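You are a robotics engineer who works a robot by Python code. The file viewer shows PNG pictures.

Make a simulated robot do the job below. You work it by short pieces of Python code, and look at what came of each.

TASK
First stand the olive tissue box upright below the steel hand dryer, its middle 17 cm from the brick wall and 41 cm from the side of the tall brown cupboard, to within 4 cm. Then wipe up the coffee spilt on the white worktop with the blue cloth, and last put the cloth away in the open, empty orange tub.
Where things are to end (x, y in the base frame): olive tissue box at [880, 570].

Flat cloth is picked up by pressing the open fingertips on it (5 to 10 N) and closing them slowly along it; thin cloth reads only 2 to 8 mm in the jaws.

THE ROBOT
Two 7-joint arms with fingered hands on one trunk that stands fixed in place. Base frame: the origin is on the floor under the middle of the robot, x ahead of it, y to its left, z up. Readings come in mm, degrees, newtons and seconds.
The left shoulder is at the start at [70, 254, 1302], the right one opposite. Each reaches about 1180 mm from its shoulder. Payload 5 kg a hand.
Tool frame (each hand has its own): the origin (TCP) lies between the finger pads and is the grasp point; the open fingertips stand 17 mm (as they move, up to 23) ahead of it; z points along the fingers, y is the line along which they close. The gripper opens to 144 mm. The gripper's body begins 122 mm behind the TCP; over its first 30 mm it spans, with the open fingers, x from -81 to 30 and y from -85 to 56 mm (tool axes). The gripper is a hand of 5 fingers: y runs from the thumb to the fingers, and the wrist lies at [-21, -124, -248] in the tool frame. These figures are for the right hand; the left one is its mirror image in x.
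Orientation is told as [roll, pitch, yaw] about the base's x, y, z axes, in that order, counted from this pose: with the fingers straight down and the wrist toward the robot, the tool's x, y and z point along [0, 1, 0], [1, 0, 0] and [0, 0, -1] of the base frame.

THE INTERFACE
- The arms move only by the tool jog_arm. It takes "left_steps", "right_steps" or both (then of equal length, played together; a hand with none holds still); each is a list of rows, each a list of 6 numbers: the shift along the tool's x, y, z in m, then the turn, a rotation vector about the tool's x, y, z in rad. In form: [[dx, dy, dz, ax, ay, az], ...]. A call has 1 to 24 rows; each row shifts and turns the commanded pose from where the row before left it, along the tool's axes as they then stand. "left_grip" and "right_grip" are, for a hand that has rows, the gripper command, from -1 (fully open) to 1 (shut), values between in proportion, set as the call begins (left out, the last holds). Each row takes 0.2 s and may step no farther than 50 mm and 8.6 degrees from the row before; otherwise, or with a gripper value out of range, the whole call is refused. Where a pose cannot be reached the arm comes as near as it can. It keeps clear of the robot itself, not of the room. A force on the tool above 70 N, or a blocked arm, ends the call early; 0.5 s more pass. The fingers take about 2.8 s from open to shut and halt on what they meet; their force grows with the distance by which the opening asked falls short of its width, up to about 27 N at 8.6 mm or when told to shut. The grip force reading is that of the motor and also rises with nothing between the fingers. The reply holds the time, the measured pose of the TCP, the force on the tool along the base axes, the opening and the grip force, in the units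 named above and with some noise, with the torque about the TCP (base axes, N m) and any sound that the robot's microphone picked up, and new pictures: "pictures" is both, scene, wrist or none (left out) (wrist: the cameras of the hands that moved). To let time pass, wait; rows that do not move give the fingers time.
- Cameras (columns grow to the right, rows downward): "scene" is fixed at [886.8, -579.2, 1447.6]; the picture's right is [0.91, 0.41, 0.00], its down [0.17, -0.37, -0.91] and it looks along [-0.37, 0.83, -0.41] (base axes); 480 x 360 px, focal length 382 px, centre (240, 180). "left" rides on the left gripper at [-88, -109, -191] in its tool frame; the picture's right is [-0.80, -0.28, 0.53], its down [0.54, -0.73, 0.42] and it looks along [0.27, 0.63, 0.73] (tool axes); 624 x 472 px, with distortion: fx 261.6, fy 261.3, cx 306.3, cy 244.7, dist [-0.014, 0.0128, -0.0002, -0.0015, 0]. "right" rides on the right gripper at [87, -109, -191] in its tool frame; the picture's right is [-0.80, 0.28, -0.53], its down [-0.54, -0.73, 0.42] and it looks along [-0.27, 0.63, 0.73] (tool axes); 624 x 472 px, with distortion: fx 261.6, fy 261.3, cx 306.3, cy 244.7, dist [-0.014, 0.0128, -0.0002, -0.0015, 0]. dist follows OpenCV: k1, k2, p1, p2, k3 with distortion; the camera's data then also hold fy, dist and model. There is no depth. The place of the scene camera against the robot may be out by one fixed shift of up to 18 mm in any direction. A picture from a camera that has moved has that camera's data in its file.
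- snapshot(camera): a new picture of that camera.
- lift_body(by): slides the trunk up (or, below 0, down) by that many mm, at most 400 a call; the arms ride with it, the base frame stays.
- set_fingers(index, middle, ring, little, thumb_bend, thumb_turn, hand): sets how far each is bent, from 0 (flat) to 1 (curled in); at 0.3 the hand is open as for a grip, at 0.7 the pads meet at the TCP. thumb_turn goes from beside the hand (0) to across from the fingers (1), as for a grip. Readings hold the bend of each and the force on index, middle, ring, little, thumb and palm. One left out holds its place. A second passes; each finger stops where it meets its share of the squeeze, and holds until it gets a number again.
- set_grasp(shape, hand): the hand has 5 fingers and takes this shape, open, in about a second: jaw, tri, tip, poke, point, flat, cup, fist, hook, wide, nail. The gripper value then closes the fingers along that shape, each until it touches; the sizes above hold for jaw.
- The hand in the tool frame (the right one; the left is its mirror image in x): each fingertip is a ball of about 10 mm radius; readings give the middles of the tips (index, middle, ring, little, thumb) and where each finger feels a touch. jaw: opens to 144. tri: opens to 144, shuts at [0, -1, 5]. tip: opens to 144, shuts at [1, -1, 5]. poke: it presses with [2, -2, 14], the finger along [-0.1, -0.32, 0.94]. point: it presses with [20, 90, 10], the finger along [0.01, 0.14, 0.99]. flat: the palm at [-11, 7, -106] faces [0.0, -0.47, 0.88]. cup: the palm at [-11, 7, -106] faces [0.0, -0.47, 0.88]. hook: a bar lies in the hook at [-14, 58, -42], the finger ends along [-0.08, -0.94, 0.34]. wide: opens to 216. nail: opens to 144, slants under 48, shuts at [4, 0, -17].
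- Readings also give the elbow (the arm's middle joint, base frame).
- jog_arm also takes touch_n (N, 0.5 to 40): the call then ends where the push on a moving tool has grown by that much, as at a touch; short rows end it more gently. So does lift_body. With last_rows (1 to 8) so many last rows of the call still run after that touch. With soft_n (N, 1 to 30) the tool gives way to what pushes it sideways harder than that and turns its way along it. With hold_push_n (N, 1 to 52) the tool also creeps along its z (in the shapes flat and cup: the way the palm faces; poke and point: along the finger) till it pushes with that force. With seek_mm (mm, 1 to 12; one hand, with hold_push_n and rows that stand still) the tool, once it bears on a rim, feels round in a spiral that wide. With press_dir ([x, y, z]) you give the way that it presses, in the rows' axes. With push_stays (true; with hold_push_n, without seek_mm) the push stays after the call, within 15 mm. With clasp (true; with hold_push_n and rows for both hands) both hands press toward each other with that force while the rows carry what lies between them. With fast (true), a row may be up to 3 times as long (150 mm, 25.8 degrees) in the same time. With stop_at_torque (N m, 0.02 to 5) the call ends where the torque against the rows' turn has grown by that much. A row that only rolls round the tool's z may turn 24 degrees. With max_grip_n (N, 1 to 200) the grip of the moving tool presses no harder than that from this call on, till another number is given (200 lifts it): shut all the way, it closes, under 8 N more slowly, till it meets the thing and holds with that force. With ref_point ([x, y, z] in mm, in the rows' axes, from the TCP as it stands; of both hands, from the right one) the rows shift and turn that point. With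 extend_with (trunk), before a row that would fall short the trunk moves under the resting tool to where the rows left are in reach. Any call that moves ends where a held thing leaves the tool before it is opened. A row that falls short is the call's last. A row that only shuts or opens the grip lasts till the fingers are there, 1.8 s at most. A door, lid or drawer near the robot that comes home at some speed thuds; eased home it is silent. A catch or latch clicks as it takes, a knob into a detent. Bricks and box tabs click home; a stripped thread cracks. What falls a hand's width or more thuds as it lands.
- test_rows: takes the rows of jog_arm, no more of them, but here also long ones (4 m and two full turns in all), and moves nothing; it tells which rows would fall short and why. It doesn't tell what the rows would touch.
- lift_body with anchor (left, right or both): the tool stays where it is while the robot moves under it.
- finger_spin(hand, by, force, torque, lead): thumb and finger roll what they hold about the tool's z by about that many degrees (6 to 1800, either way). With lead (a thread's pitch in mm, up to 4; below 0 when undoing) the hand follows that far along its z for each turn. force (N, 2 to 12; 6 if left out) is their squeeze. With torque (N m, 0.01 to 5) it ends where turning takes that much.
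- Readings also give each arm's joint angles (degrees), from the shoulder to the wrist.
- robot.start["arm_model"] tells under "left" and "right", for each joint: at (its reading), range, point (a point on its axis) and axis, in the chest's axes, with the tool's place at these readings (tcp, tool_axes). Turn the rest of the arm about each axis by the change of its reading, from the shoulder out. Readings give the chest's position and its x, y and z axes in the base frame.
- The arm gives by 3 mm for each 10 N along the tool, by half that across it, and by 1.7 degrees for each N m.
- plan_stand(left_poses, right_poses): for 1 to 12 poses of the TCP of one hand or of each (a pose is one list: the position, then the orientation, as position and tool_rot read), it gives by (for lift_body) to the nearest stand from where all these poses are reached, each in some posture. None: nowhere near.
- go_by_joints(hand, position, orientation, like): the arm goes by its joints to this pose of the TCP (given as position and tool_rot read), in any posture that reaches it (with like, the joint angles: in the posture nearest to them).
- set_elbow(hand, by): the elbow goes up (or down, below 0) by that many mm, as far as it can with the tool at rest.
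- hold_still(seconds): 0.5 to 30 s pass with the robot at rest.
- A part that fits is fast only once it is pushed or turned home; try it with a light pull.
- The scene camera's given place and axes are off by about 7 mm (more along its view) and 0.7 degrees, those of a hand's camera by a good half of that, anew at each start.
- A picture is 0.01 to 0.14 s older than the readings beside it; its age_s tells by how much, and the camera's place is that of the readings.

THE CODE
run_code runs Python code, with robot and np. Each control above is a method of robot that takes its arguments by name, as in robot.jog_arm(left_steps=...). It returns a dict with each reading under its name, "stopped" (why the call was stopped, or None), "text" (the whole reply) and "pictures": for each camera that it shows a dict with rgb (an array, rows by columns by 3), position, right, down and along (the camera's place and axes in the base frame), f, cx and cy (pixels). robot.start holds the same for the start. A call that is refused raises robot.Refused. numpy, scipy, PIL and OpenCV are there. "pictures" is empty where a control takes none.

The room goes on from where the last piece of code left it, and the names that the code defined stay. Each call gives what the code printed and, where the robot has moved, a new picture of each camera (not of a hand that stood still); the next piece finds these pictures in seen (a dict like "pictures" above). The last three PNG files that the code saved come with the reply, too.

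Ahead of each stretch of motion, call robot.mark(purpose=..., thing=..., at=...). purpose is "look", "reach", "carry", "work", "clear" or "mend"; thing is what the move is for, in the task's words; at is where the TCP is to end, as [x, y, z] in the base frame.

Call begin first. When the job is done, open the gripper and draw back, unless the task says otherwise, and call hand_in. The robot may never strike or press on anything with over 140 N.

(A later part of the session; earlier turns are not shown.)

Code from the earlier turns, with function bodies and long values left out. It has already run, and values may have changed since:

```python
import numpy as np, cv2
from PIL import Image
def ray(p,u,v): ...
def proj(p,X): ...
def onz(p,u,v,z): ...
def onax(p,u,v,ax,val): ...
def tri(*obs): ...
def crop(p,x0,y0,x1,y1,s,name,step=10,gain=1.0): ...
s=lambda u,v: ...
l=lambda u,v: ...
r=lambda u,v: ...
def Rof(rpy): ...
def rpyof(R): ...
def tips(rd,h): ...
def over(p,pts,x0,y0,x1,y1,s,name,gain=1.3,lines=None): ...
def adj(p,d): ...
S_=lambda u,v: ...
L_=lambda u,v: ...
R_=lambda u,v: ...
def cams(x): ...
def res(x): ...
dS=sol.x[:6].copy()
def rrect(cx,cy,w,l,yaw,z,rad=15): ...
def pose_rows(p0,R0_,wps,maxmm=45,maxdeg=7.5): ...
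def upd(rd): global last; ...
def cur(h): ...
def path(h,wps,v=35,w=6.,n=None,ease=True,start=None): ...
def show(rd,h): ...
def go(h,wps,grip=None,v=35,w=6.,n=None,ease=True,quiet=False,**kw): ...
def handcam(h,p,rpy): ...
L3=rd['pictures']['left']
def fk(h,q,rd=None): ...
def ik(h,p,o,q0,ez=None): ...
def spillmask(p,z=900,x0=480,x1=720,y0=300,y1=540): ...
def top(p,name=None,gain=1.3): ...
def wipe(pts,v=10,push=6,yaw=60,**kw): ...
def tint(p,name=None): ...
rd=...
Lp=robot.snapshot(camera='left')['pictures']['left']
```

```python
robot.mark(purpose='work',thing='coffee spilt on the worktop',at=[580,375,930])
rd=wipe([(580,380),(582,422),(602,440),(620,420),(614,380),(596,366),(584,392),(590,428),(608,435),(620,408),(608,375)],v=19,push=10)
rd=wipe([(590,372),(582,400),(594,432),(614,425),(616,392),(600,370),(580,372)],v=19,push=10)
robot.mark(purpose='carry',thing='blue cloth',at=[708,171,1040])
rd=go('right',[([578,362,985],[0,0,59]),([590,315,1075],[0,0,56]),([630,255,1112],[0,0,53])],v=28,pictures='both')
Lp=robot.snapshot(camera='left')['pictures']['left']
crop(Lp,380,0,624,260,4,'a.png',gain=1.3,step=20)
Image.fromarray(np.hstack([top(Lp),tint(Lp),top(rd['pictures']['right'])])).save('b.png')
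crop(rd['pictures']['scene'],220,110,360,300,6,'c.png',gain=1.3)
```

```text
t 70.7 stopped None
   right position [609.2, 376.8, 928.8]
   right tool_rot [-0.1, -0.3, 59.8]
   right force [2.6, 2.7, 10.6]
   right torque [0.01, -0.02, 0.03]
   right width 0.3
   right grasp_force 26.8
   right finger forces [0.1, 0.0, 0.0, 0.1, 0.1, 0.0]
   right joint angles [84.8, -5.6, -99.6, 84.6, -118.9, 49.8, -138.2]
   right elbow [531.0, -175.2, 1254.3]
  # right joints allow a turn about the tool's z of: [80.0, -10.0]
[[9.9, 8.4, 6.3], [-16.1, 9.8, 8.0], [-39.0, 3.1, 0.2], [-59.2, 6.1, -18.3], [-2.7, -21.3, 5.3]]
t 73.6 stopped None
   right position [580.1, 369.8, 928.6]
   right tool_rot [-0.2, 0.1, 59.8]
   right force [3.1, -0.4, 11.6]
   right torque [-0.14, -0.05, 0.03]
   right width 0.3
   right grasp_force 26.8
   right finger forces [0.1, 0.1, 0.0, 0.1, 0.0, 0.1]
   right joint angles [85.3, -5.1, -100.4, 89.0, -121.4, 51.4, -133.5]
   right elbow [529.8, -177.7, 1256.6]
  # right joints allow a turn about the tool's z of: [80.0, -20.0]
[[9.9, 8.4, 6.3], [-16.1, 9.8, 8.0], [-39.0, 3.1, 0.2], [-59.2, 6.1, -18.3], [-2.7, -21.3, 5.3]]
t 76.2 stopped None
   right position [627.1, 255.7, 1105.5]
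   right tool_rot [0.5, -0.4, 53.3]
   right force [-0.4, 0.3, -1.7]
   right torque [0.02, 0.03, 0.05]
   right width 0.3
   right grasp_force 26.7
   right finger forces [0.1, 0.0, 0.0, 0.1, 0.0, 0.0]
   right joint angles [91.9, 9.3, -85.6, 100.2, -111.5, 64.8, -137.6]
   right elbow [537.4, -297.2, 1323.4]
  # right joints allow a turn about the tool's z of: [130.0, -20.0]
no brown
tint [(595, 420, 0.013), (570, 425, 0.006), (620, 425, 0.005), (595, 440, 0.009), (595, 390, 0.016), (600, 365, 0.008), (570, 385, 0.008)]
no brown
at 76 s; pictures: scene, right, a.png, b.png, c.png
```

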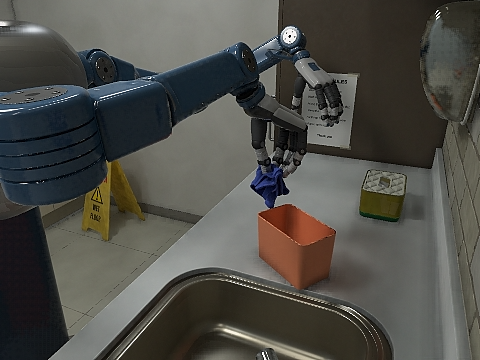

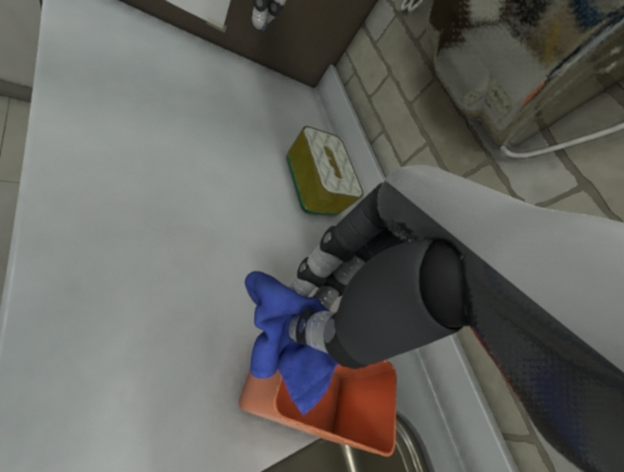

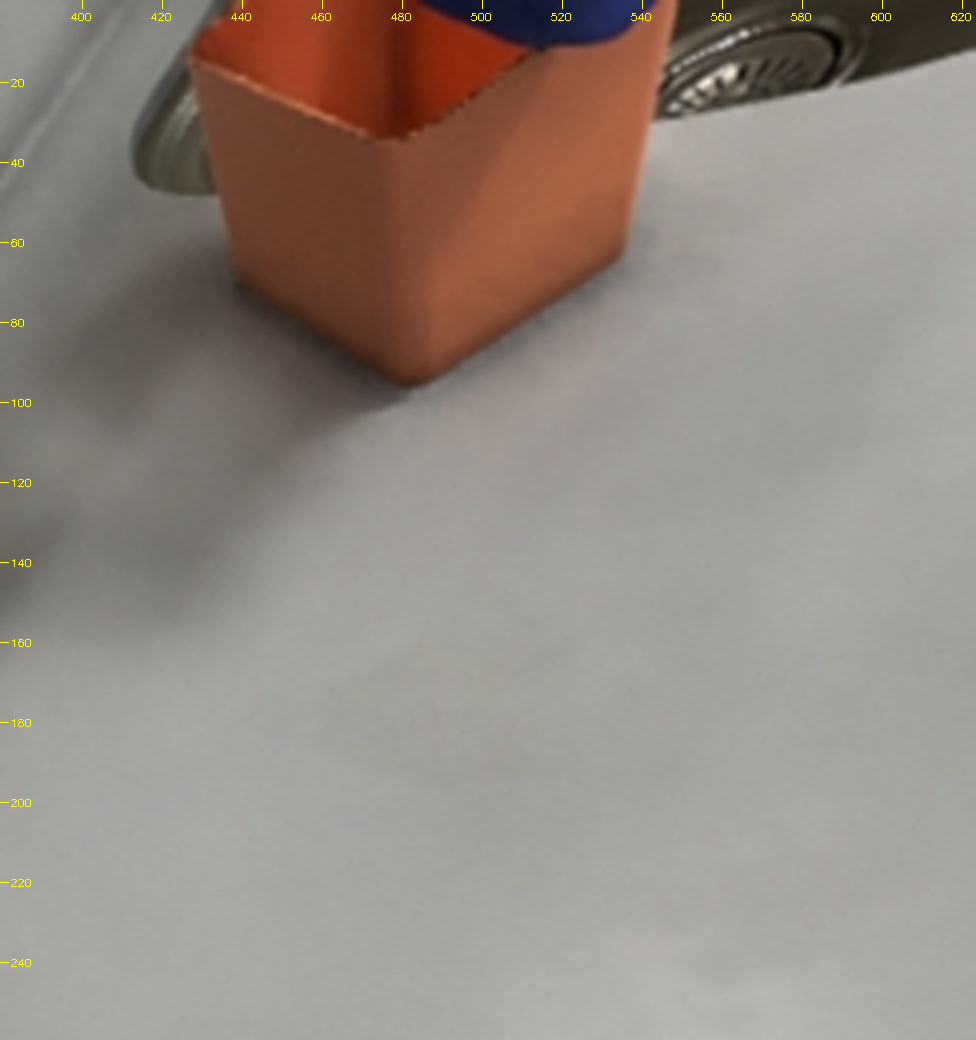

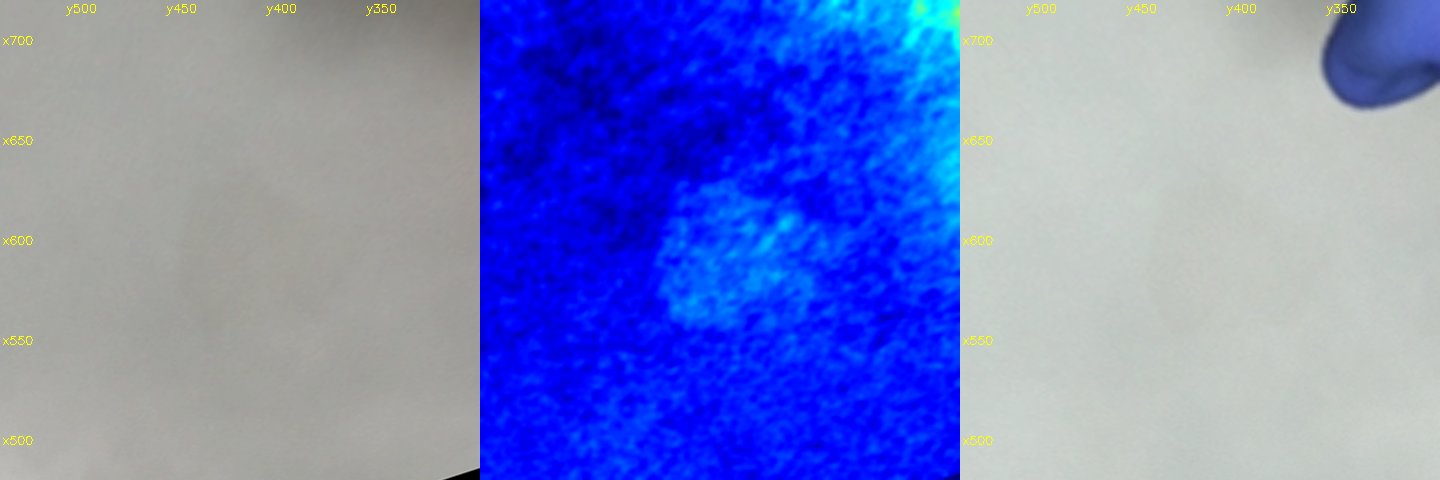

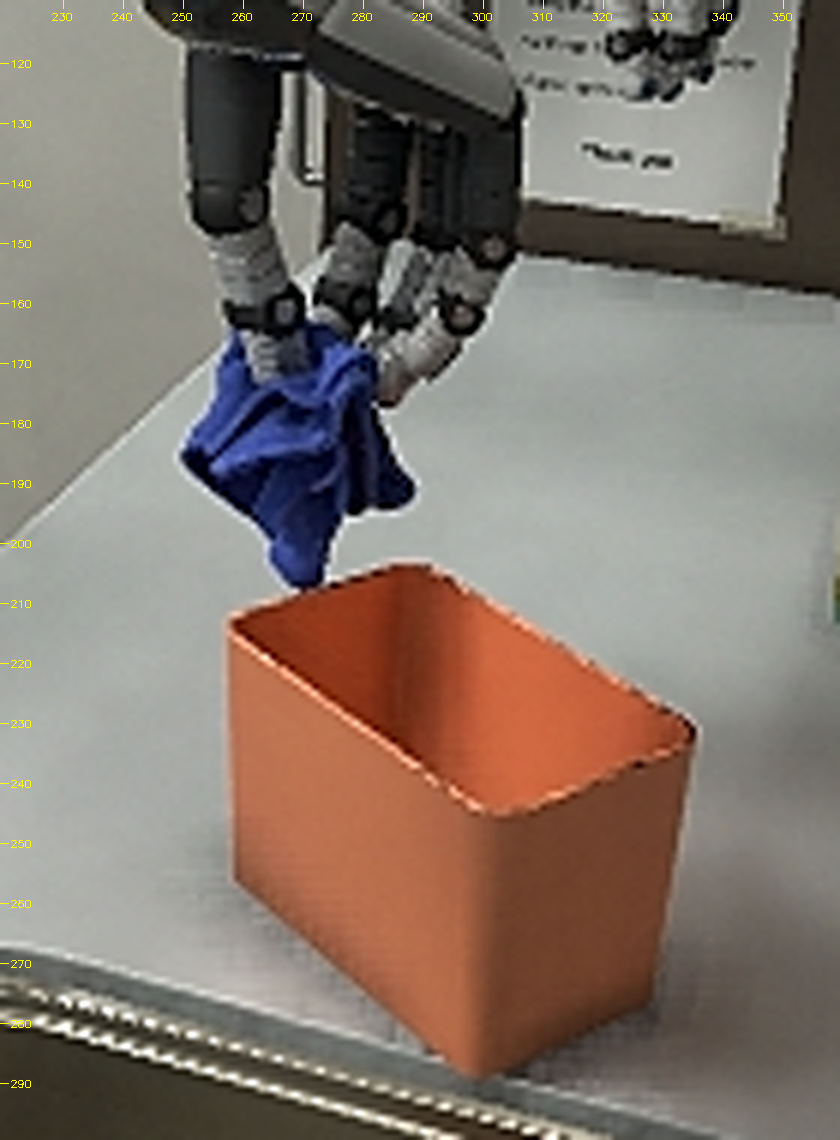

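```python
def film(p):
    a,xs,ys=spillmask(p);f=a.astype(np.float32)+1
    t=np.log(f[...,0]/f[...,2]);b=np.log(f[...,2])
    d=np.hypot(xs-595,ys-415);inn=d<26;ring=(d>52)&(d<66)&((ys>400)|(xs<570))
    A=np.c_[np.ones(ring.sum()),xs[ring],ys[ring]];out=[]
    for q in(t,b):
        c=np.linalg.lstsq(A,q[ring],rcond=None)[0];out.append(round(float((q[inn]-(c[0]+c[1]*xs[inn]+c[2]*ys[inn])).mean()),4))
    return out
print('before',film(L3))
for i in range(10):
    s_=robot.snapshot(camera='left');print(s_.get('time'),film(s_['pictures']['left']))
Rn=robot.snapshot(camera='right')['pictures']['right'];Sn=adj(robot.snapshot(camera='scene')['pictures']['scene'],dS)
tub=[rrect(710,171,176,104,-35,1015,12)]
over(Rn,None,200,250,440,472,4,'a.png',lines=tub)
over(Sn,None,220,140,360,300,6,'b.png',lines=tub)
```

```text
before [2.1938, -3.0913]
None [0.0186, -0.0297]
None [0.0173, -0.0292]
None [0.0183, -0.0295]
None [0.0186, -0.0301]
None [0.0186, -0.0304]
None [0.018, -0.03]
None [0.0189, -0.0305]
None [0.0179, -0.0296]
None [0.0174, -0.0293]
None [0.0189, -0.0305]
at 76 s; pictures: a.png, b.png
```

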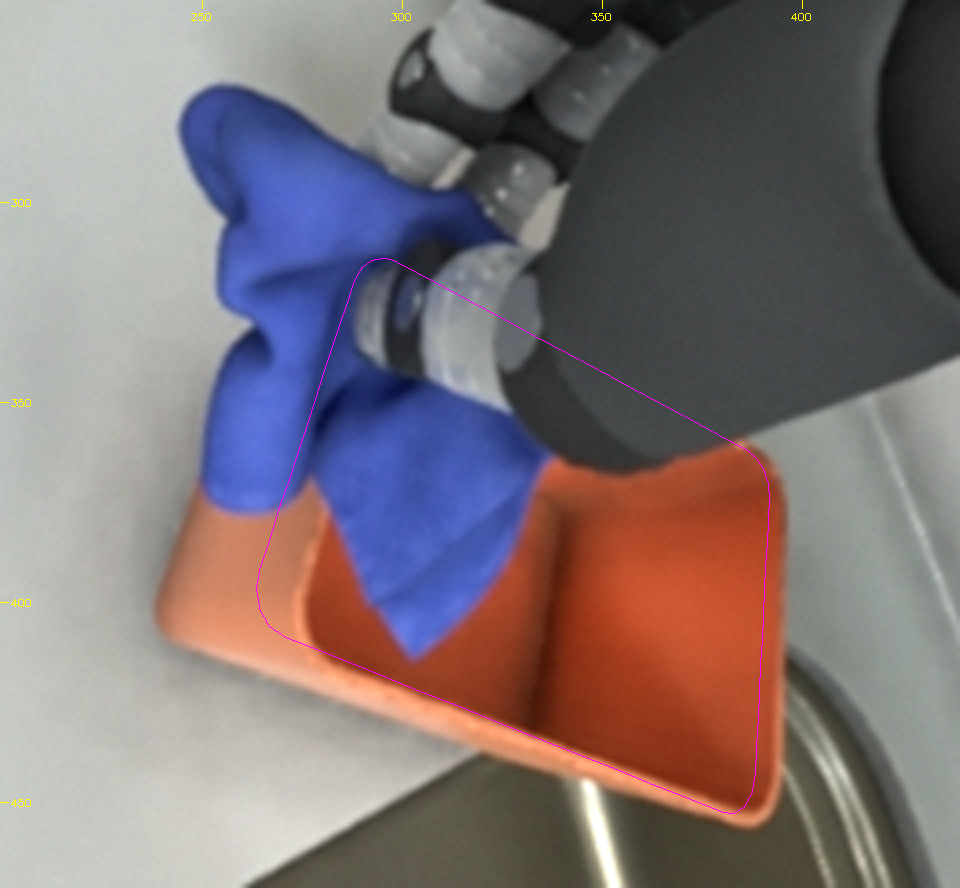

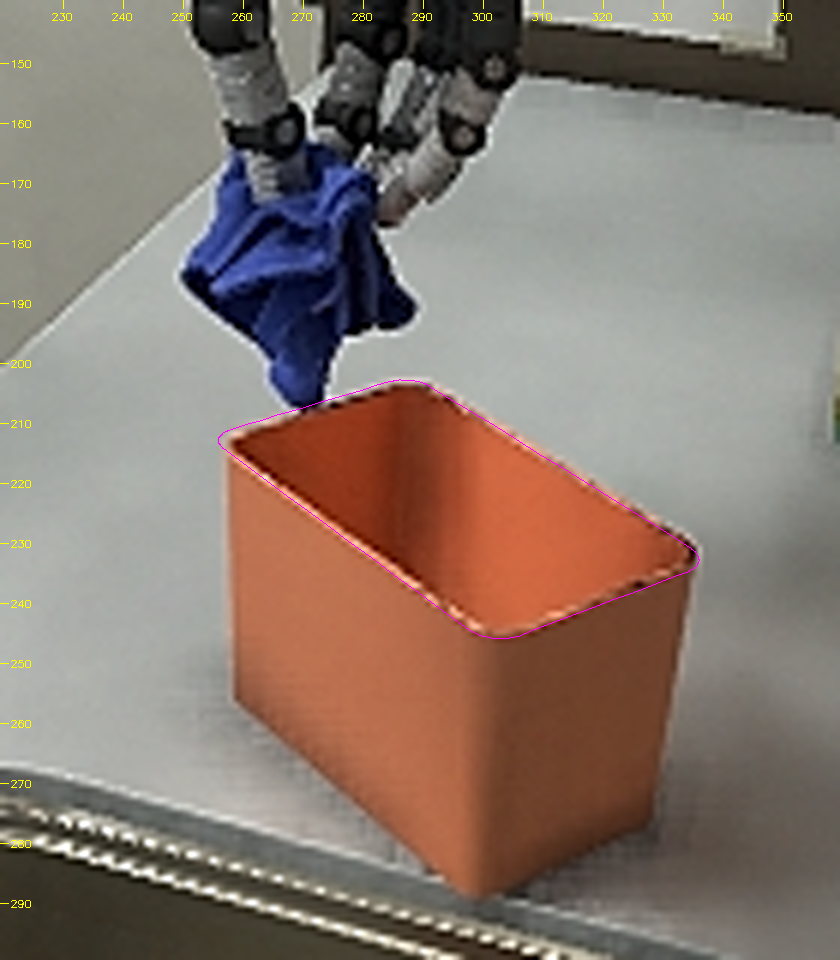

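```python
Ln=robot.snapshot(camera='left')['pictures']['left']
print(Rn['position'],rd['pictures']['right']['position'])
p,R=cur('right')
for nm,a,b in[('P2',(250.5,186),(262,376)),('P3',(270,207.5),(303,413)),('P1',(259,166),(250,275))]:
    X,e=tri((Sn,*a),(Rn,*b));print(nm,X,e,(R.T@(X-p)).round())
for nm,a,b in[('D',(258,213),(278,411)),('C',(301.5,245),(389,455)),('B',(335,231),(392,365))]:
    print(nm,tri((Sn,*a),(Rn,*b)),onz(Rn,*b,1015).round(),onz(Rn,*b,1012).round())
# visual hull of the cloth in the tool frame
def blue(pic):
    f=pic['rgb'].astype(float);return cv2.dilate(((f[...,2]>1.5*f[...,0]+6)&(f[...,2]>1.45*f[...,1]+4)).astype(np.uint8),np.ones((2,2)))>0
G=np.stack(np.meshgrid(np.arange(-90,91,3),np.arange(-90,91,3),np.arange(10,100,3),indexing='ij'),-1).reshape(-1,3)
W=p+G@R.T
uv=proj(Sn,W).round().astype(int);ms=blue(Sn)[uv[:,1],uv[:,0]]
uv=proj(Rn,W).round().astype(int).clip(0,[623,471]);fr=Rn['rgb'].astype(float)
hand=np.zeros(fr.shape[:2],np.uint8);cv2.fillPoly(hand,[np.array([[292,280],[330,225],[400,170],[623,200],[623,400],[450,335],[385,360],[350,368],[328,352],[290,335]])],1)
mr=(blue(Rn)|(hand>0))[uv[:,1],uv[:,0]]
uv=proj(Ln,W).round().astype(int);out=(uv[:,1]<0)|(uv[:,0]>623);uv=uv.clip(0,[623,471]);ml=blue(Ln)[uv[:,1],uv[:,0]]|out
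H=G[ms&mr&ml]
for z in range(10,90,12):
    h=H[(H[:,2]>=z)&(H[:,2]<z+12)]
    if len(h):print(z,len(h),h.min(0),h.max(0),h.mean(0).round())
im=np.full((600,600,3),255,np.uint8)
for x,y,z in H[np.argsort(H[:,2])]: cv2.circle(im,(int(300-x*3),int(300-y*3)),4,(int(z*3),0,255-int(z*3)),-1)
cv2.line(im,(300,0),(300,600),(0,0,0));cv2.line(im,(0,300),(600,300),(0,0,0));Image.fromarray(im).save('a.png')
```

```text
[ 492.9  220.6 1295.9] [ 493.1  220.1 1296.1]
P2 [ 589.4  205.9 1070.4] [1.8, 1.8] [  0. -63.  35.]
P3 [ 646.2  164.6 1039.8] [7.1, 7.1] [-70. -62.  65.]
P1 [ 582.6  285.2 1094.3] [3.9, 3.9] [53. -3. 12.]
D (array([ 622.5,  168.5, 1021.3]), [0.1, 0.1]) [ 625.  167. 1015.] [ 627.  167. 1012.]
C (array([ 751.5,   79.7, 1018.9]), [0.4, 0.4]) [ 755.   78. 1015.] [ 757.   76. 1012.]
B (array([ 805. ,  164.2, 1019.2]), [1.3, 1.3]) [ 811.  164. 1015.] [ 815.  163. 1012.]
10 2714 [-87 -75  10] [51 36 19] [-17. -22.  15.]
22 3197 [-90 -75  22] [48 36 31] [-18. -20.  27.]
34 3408 [-84 -72  34] [48 33 43] [-18. -17.  38.]
46 2602 [-78 -63  46] [45 21 55] [-20. -19.  50.]
58 1545 [-78 -63  58] [27 12 67] [-24. -24.  62.]
70 731 [-66 -51  70] [15  0 79] [-26. -25.  74.]
82 196 [-45 -39  82] [ -3 -12  91] [-27. -26.  84.]
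at 76 s; pictures: a.png
```

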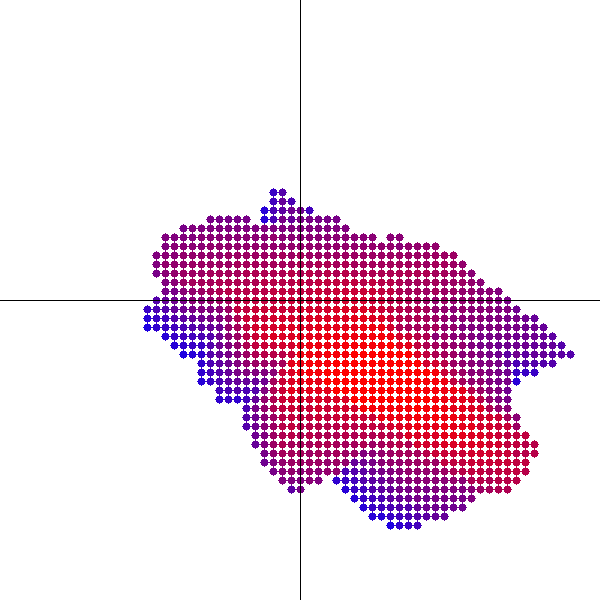

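```python
TC=np.array([712,168.]);Ry=Rof([0,0,55])
def tp(dx,dy,z): return list(TC+dx*Ry[:2,0]+dy*Ry[:2,1])+[z]
wps=[([680,215,1120],[0,0,54]),(tp(10,16,1108),[0,0,55]),(tp(10,15,1060),[0,0,55])]
print(robot.test_rows(right_steps=path('right',wps,v=20))['text'].split('\n')[0])
robot.mark(purpose='carry',thing='blue cloth',at=[round(a) for a in tp(10,6,1015)])
rd=go('right',wps,v=20,pictures='both')
Rn=robot.snapshot(camera='right')['pictures']['right'];Sn=adj(robot.snapshot(camera='scene')['pictures']['scene'],dS);Ln=robot.snapshot(camera='left')['pictures']['left']
print(film(Ln))
tub=[rrect(712,168,174,102,-34.6,1018,12)]
over(Rn,None,170,220,440,472,4,'a.png',lines=tub)
over(Sn,None,220,140,360,300,6,'b.png',lines=tub)
over(Ln,None,400,0,580,110,5,'c.png',lines=tub)
```

```text
every row is in reach
t 78.9 stopped None
   right position [713.1, 186.3, 1061.9]
   right tool_rot [-0.5, 0.5, 54.5]
   right force [-0.5, 0.5, -0.4]
   right torque [-0.01, 0.01, 0.04]
   right width 0.3
   right grasp_force 27.4
   right finger forces [0.0, 0.1, 0.0, 0.0, 0.0, 0.1]
   right joint angles [88.4, 15.5, -86.6, 93.9, -108.1, 59.9, -152.4]
   right elbow [533.4, -346.8, 1293.4]
  # right joints allow a turn about the tool's z of: [160.0, -10.0]
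[0.0023, -0.0054]
at 79 s; pictures: scene, right, a.png, b.png, c.png
```

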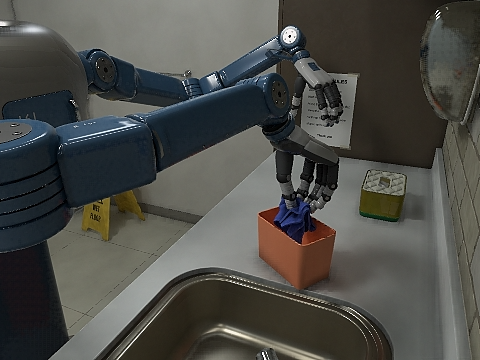

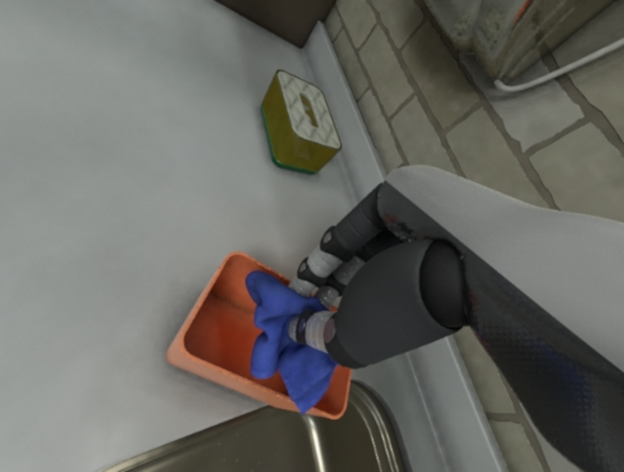

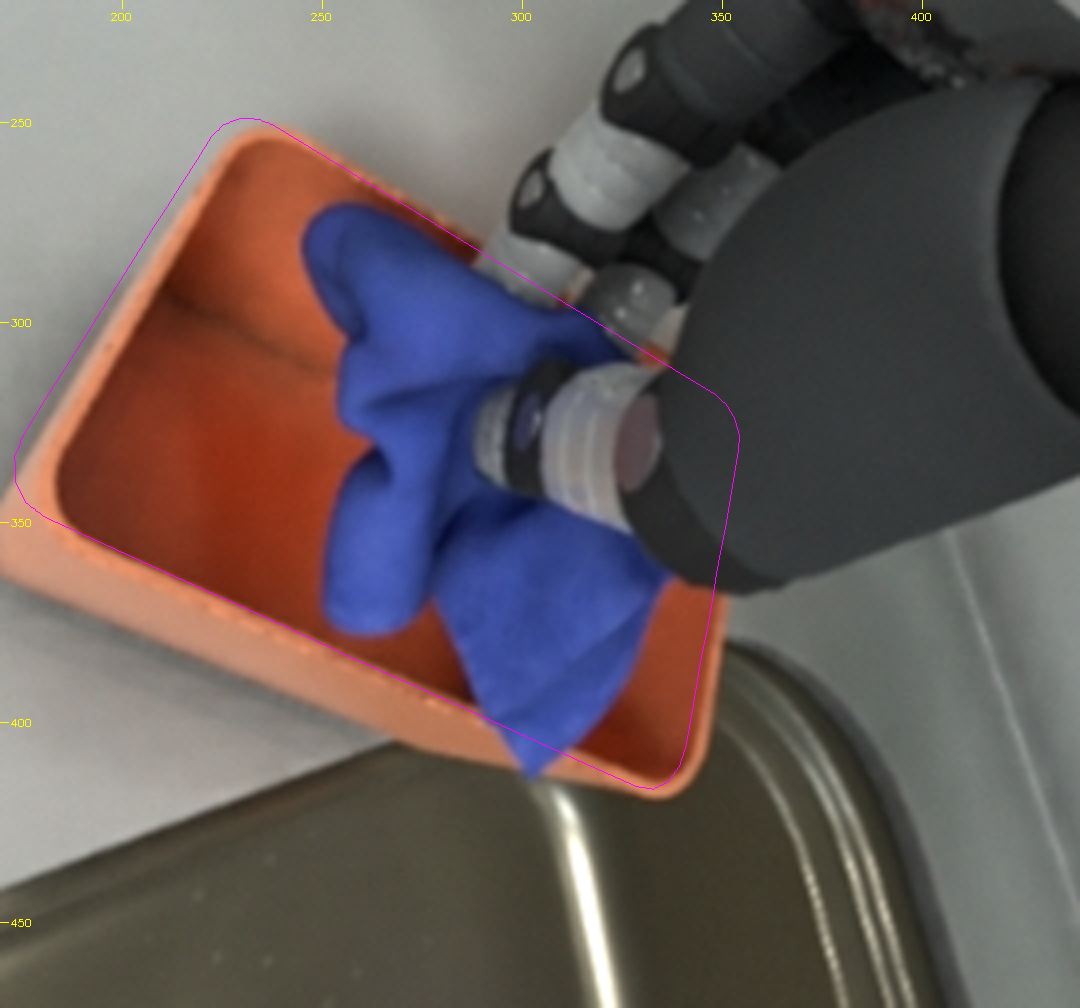

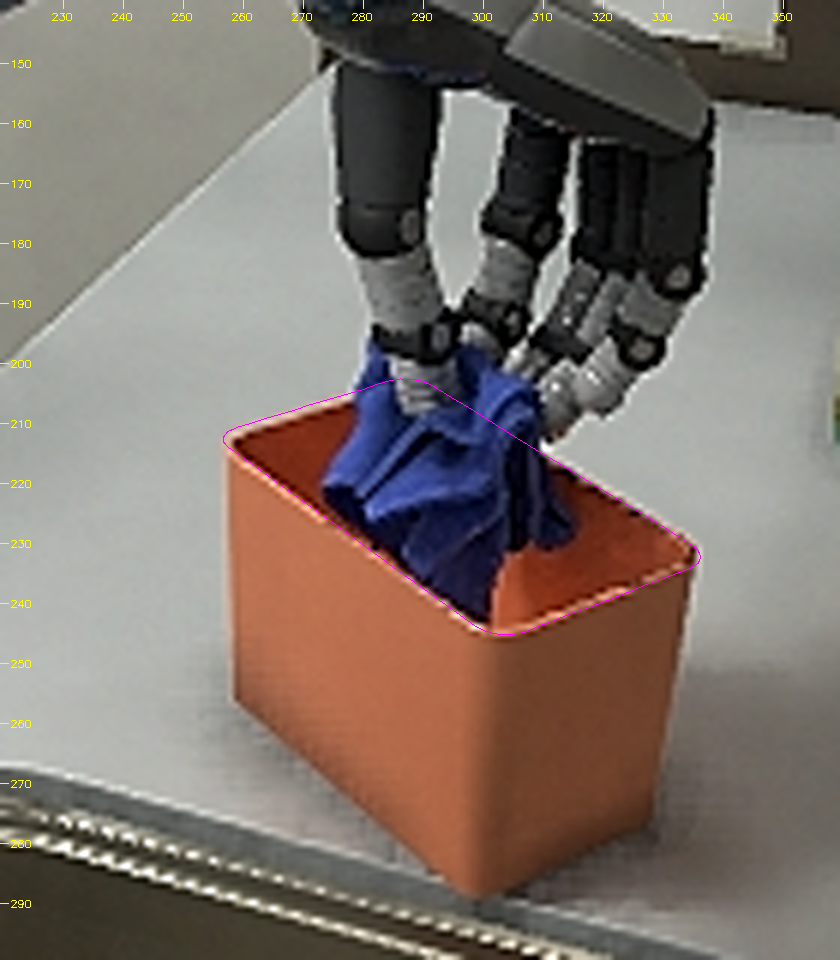

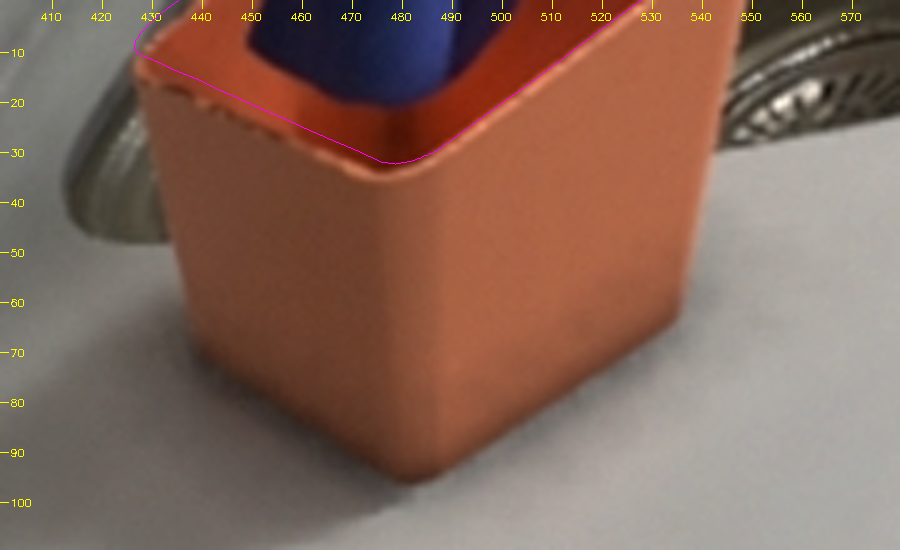

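```python
p,R=cur('right')
for nm,a,b in[('P2',(274,220),(261,377)),('P3',(281,224),(302,413))]:
    X,e=tri((Sn,*a),(Rn,*b));print(nm,X,e,(R.T@(X-p)).round(),(Ry.T@(X-[712,168,1018])).round())
robot.mark(purpose='carry',thing='blue cloth',at=[round(a) for a in tp(10,4,1008)])
rd=go('right',[(tp(10,17,1036),[0,0,55]),(tp(10,4,1008),[0,0,55])],v=8,ease=False,touch_n=3,pictures='both')
Rn=robot.snapshot(camera='right')['pictures']['right'];Sn=adj(robot.snapshot(camera='scene')['pictures']['scene'],dS);Ln=robot.snapshot(camera='left')['pictures']['left']
over(Rn,None,170,190,440,440,4,'a.png',lines=tub)
over(Sn,None,220,140,360,300,6,'b.png',lines=tub)
over(Ln,None,400,0,580,110,5,'c.png',lines=tub)
```

```text
P2 [ 675.3  133.4 1033.1] [1.6, 1.6] [  0. -65.  29.] [ 10. -49. -15.]
P3 [ 700.4  101.  1045.6] [0.5, 0.5] [-39. -77.  17.] [-29. -62. -28.]
t 81.7 stopped None
   right position [706.0, 176.1, 1008.6]
   right tool_rot [0.0, -0.2, 55.2]
   right force [0.2, -0.8, -0.7]
   right torque [0.01, 0.02, 0.05]
   right width 0.3
   right grasp_force 27.0
   right finger forces [0.0, 0.0, 0.1, 0.1, 0.1, 0.0]
   right joint angles [84.4, 17.3, -88.6, 95.7, -112.1, 56.1, -151.8]
   right elbow [527.6, -363.3, 1260.2]
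  # right joints allow a turn about the tool's z of: [190.0, -10.0]
at 82 s; pictures: scene, right, a.png, b.png, c.png
```

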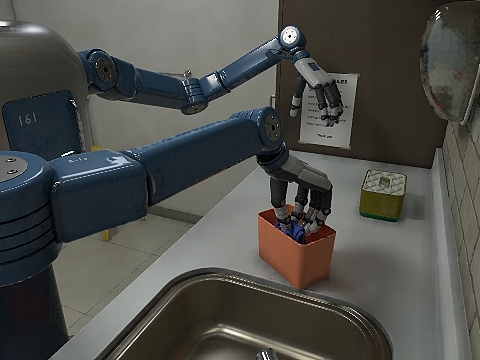

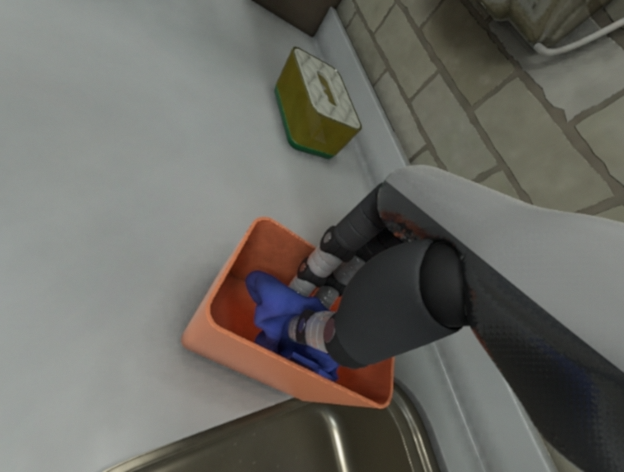

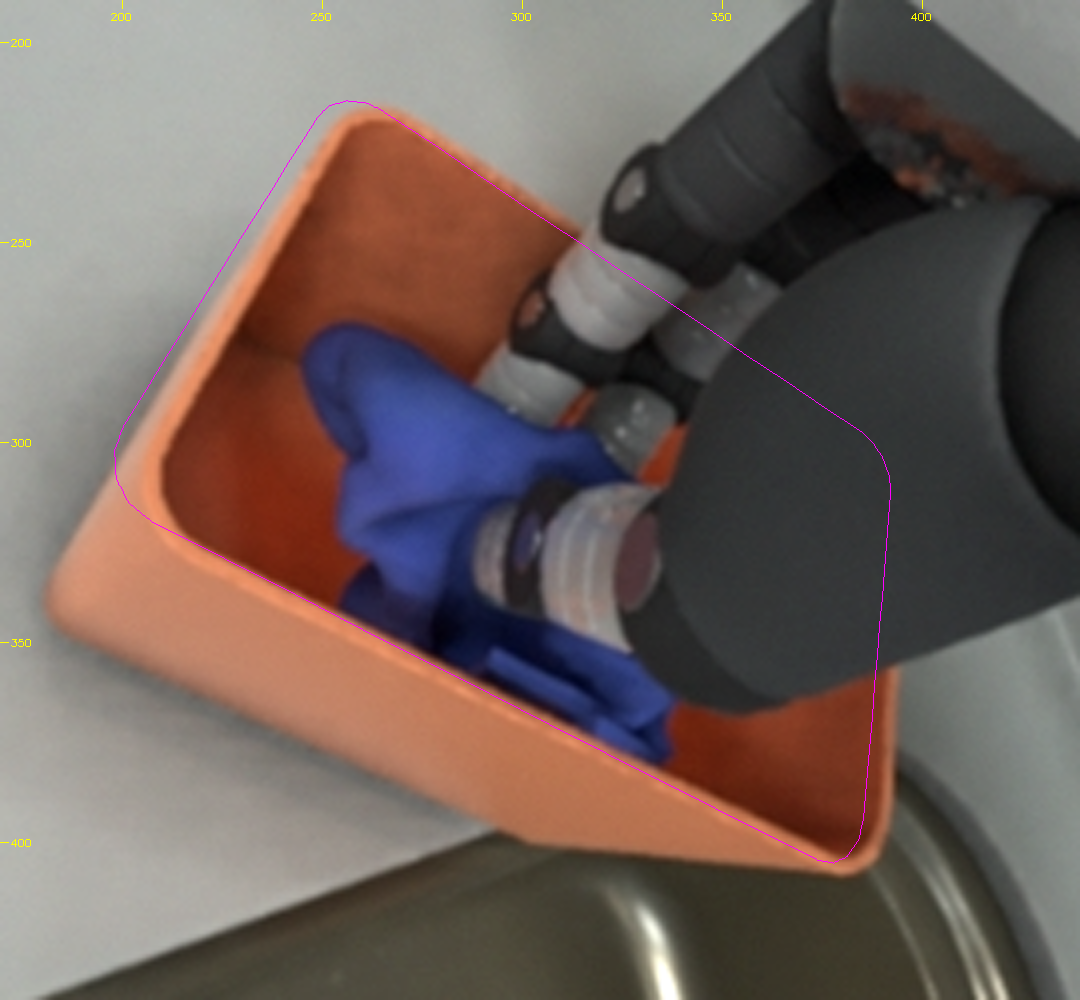

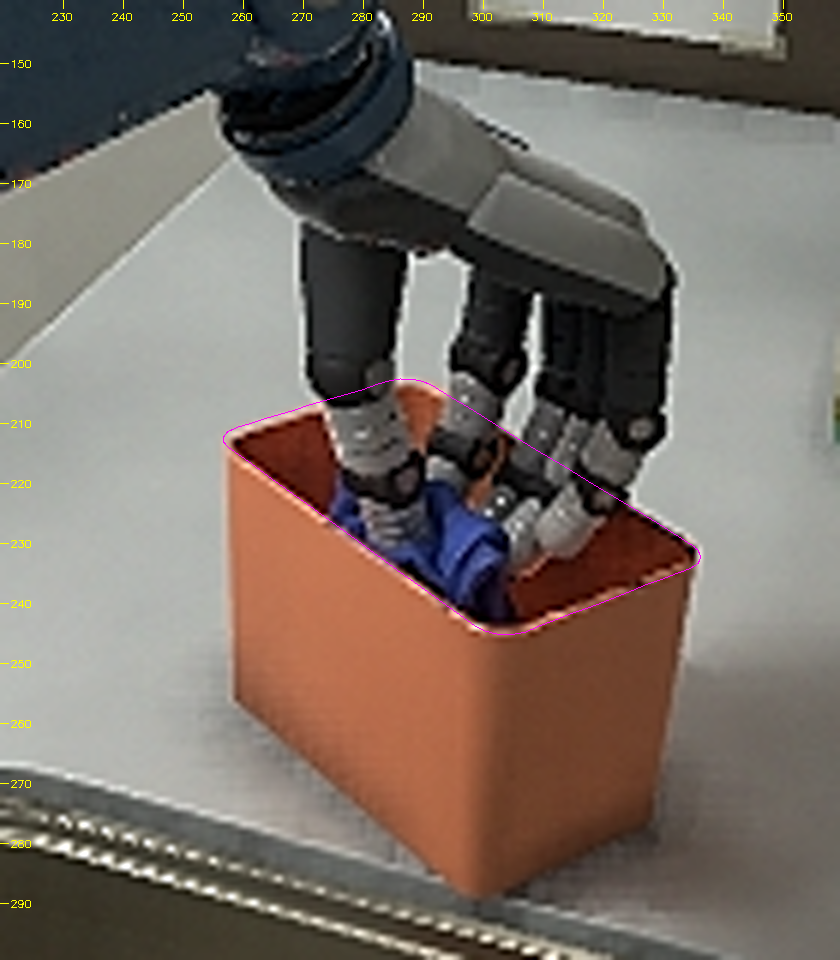

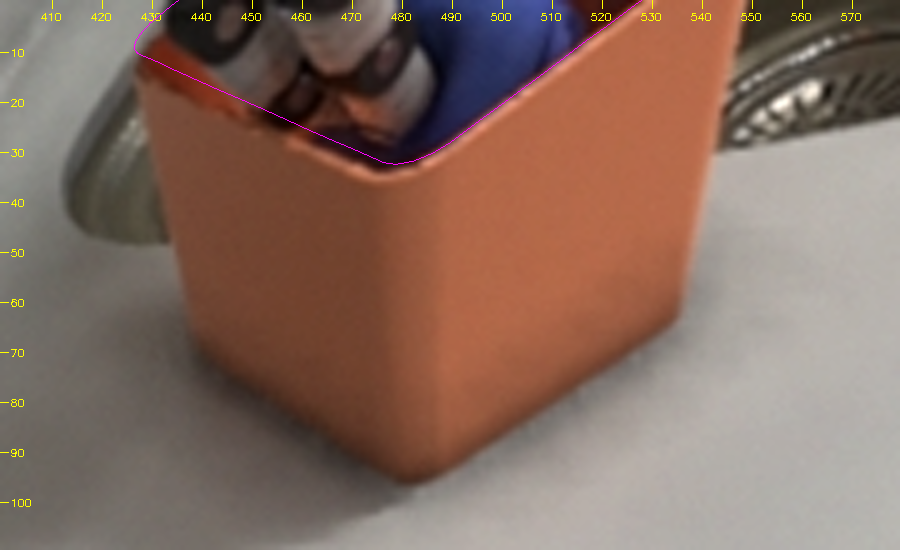

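```python
robot.mark(purpose='clear',thing='blue cloth',at=[round(a) for a in tp(10,4,1060)])
rd=upd(robot.jog_arm(right_steps=[[0]*6]*4,right_grip=0.58,pictures='both'));show(rd,'right');print(rd['right_fingertips'])
Rn=robot.snapshot(camera='right')['pictures']['right'];Sn=adj(robot.snapshot(camera='scene')['pictures']['scene'],dS)
over(Rn,None,170,190,440,440,4,'a.png',lines=tub)
over(Sn,None,220,140,360,300,6,'b.png',lines=tub)
```

```text
t 83.7 stopped None
   right position [706.6, 176.0, 1008.7]
   right tool_rot [0.0, -0.2, 55.2]
   right force [0.4, -0.8, -0.1]
   right torque [-0.01, -0.01, -0.02]
   right width 28.1
   right grasp_force 0.2
   right finger forces [0.1, 1.0, 0.0, 0.0, 1.6, 0.1]
   right joint angles [84.4, 17.3, -88.6, 95.7, -112.1, 56.1, -151.7]
   right elbow [526.8, -360.5, 1260.1]
  # right joints allow a turn about the tool's z of: [190.0, -10.0]
[[8.4, 25.1, 6.5], [-15.0, 24.3, 5.2], [-38.6, 25.8, -0.4], [-59.1, 27.9, -17.5], [-0.2, -24.0, 4.6]]
at 84 s; pictures: scene, right, a.png, b.png
```

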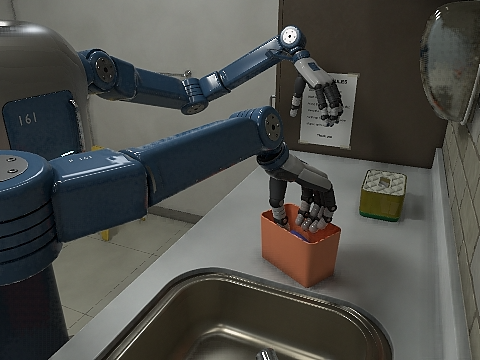

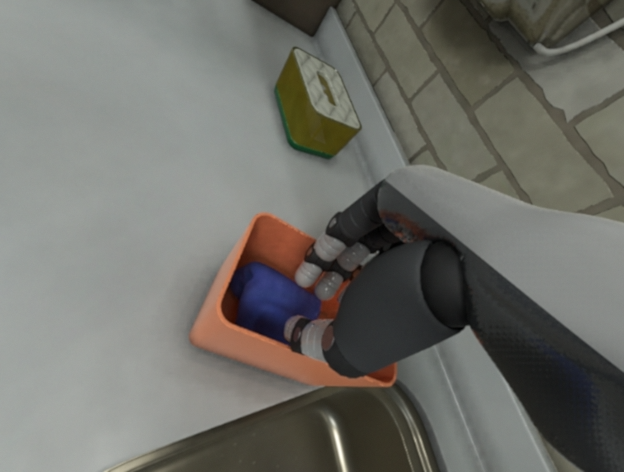

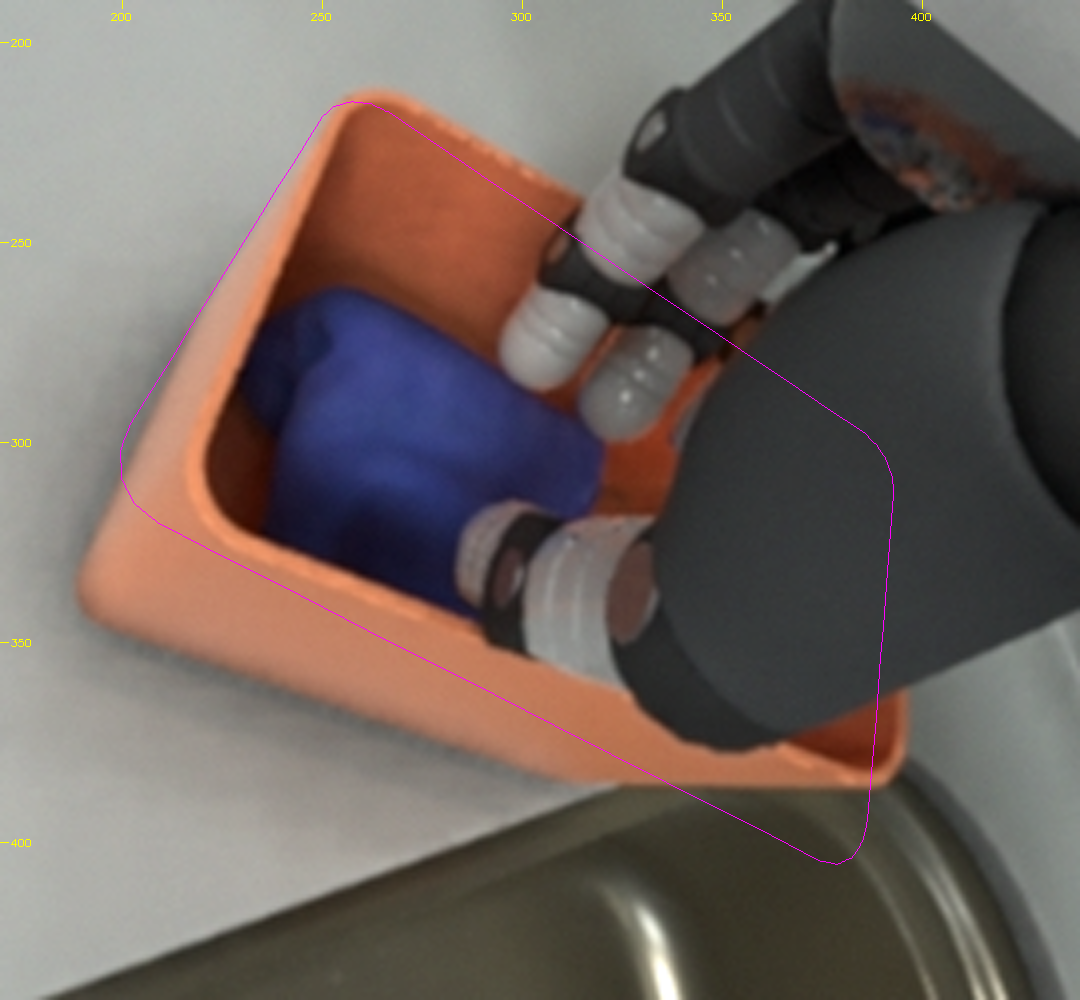

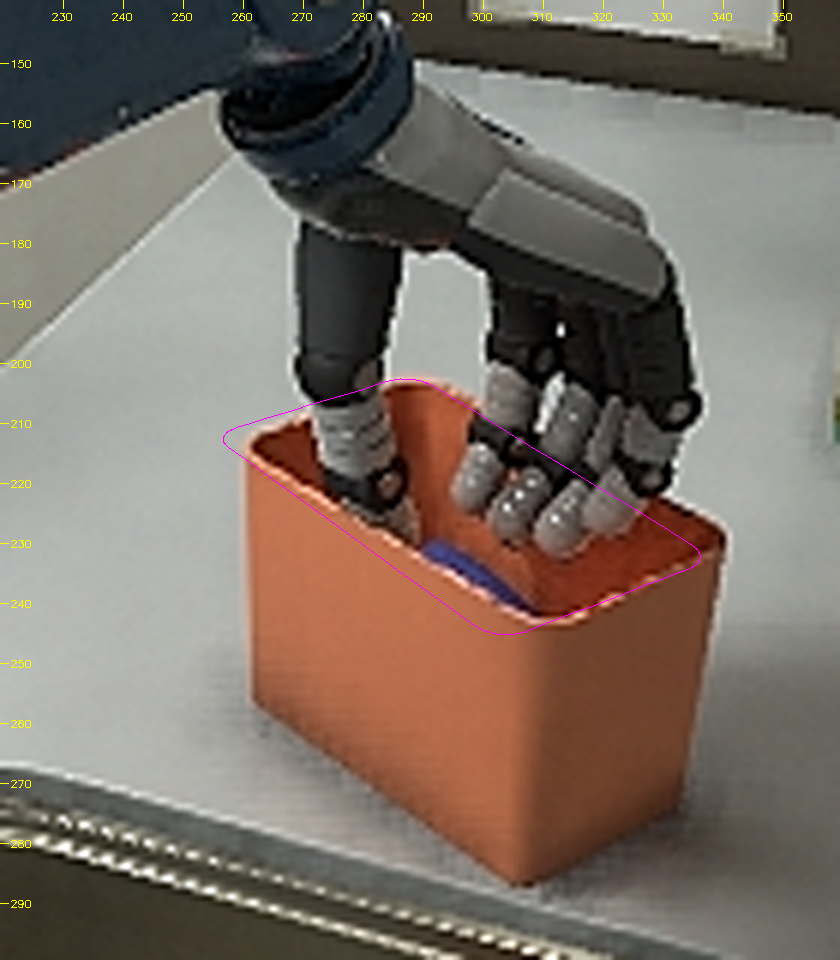

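```python
robot.mark(purpose='clear',thing='blue cloth',at=[707,176,1065])
p,R=cur('right')
rows=[[0]*6]+path('right',[([707,176,1065],[0,0,55])],v=12)
rd=upd(robot.jog_arm(right_steps=rows,right_grip=0.78,pictures='both'));show(rd,'right')
Rn=robot.snapshot(camera='right')['pictures']['right'];Sn=adj(robot.snapshot(camera='scene')['pictures']['scene'],dS)
over(Rn,None,170,190,440,440,4,'a.png',lines=tub)
over(Sn,None,220,140,360,300,6,'b.png',lines=tub)
```

```text
t 85.8 stopped None
   right position [706.8, 177.6, 1065.8]
   right tool_rot [0.3, 0.1, 55.2]
   right force [1.1, 0.2, 0.0]
   right torque [0.01, 0.0, 0.0]
   right width 15.7
   right grasp_force 0.1
   right finger forces [0.1, 0.0, 0.0, 0.1, 0.1, 0.1]
   right joint angles [88.2, 17.1, -86.2, 95.6, -107.2, 59.6, -152.8]
   right elbow [527.2, -358.0, 1290.1]
  # right joints allow a turn about the tool's z of: [170.0, -10.0]
at 86 s; pictures: scene, right, a.png, b.png
```

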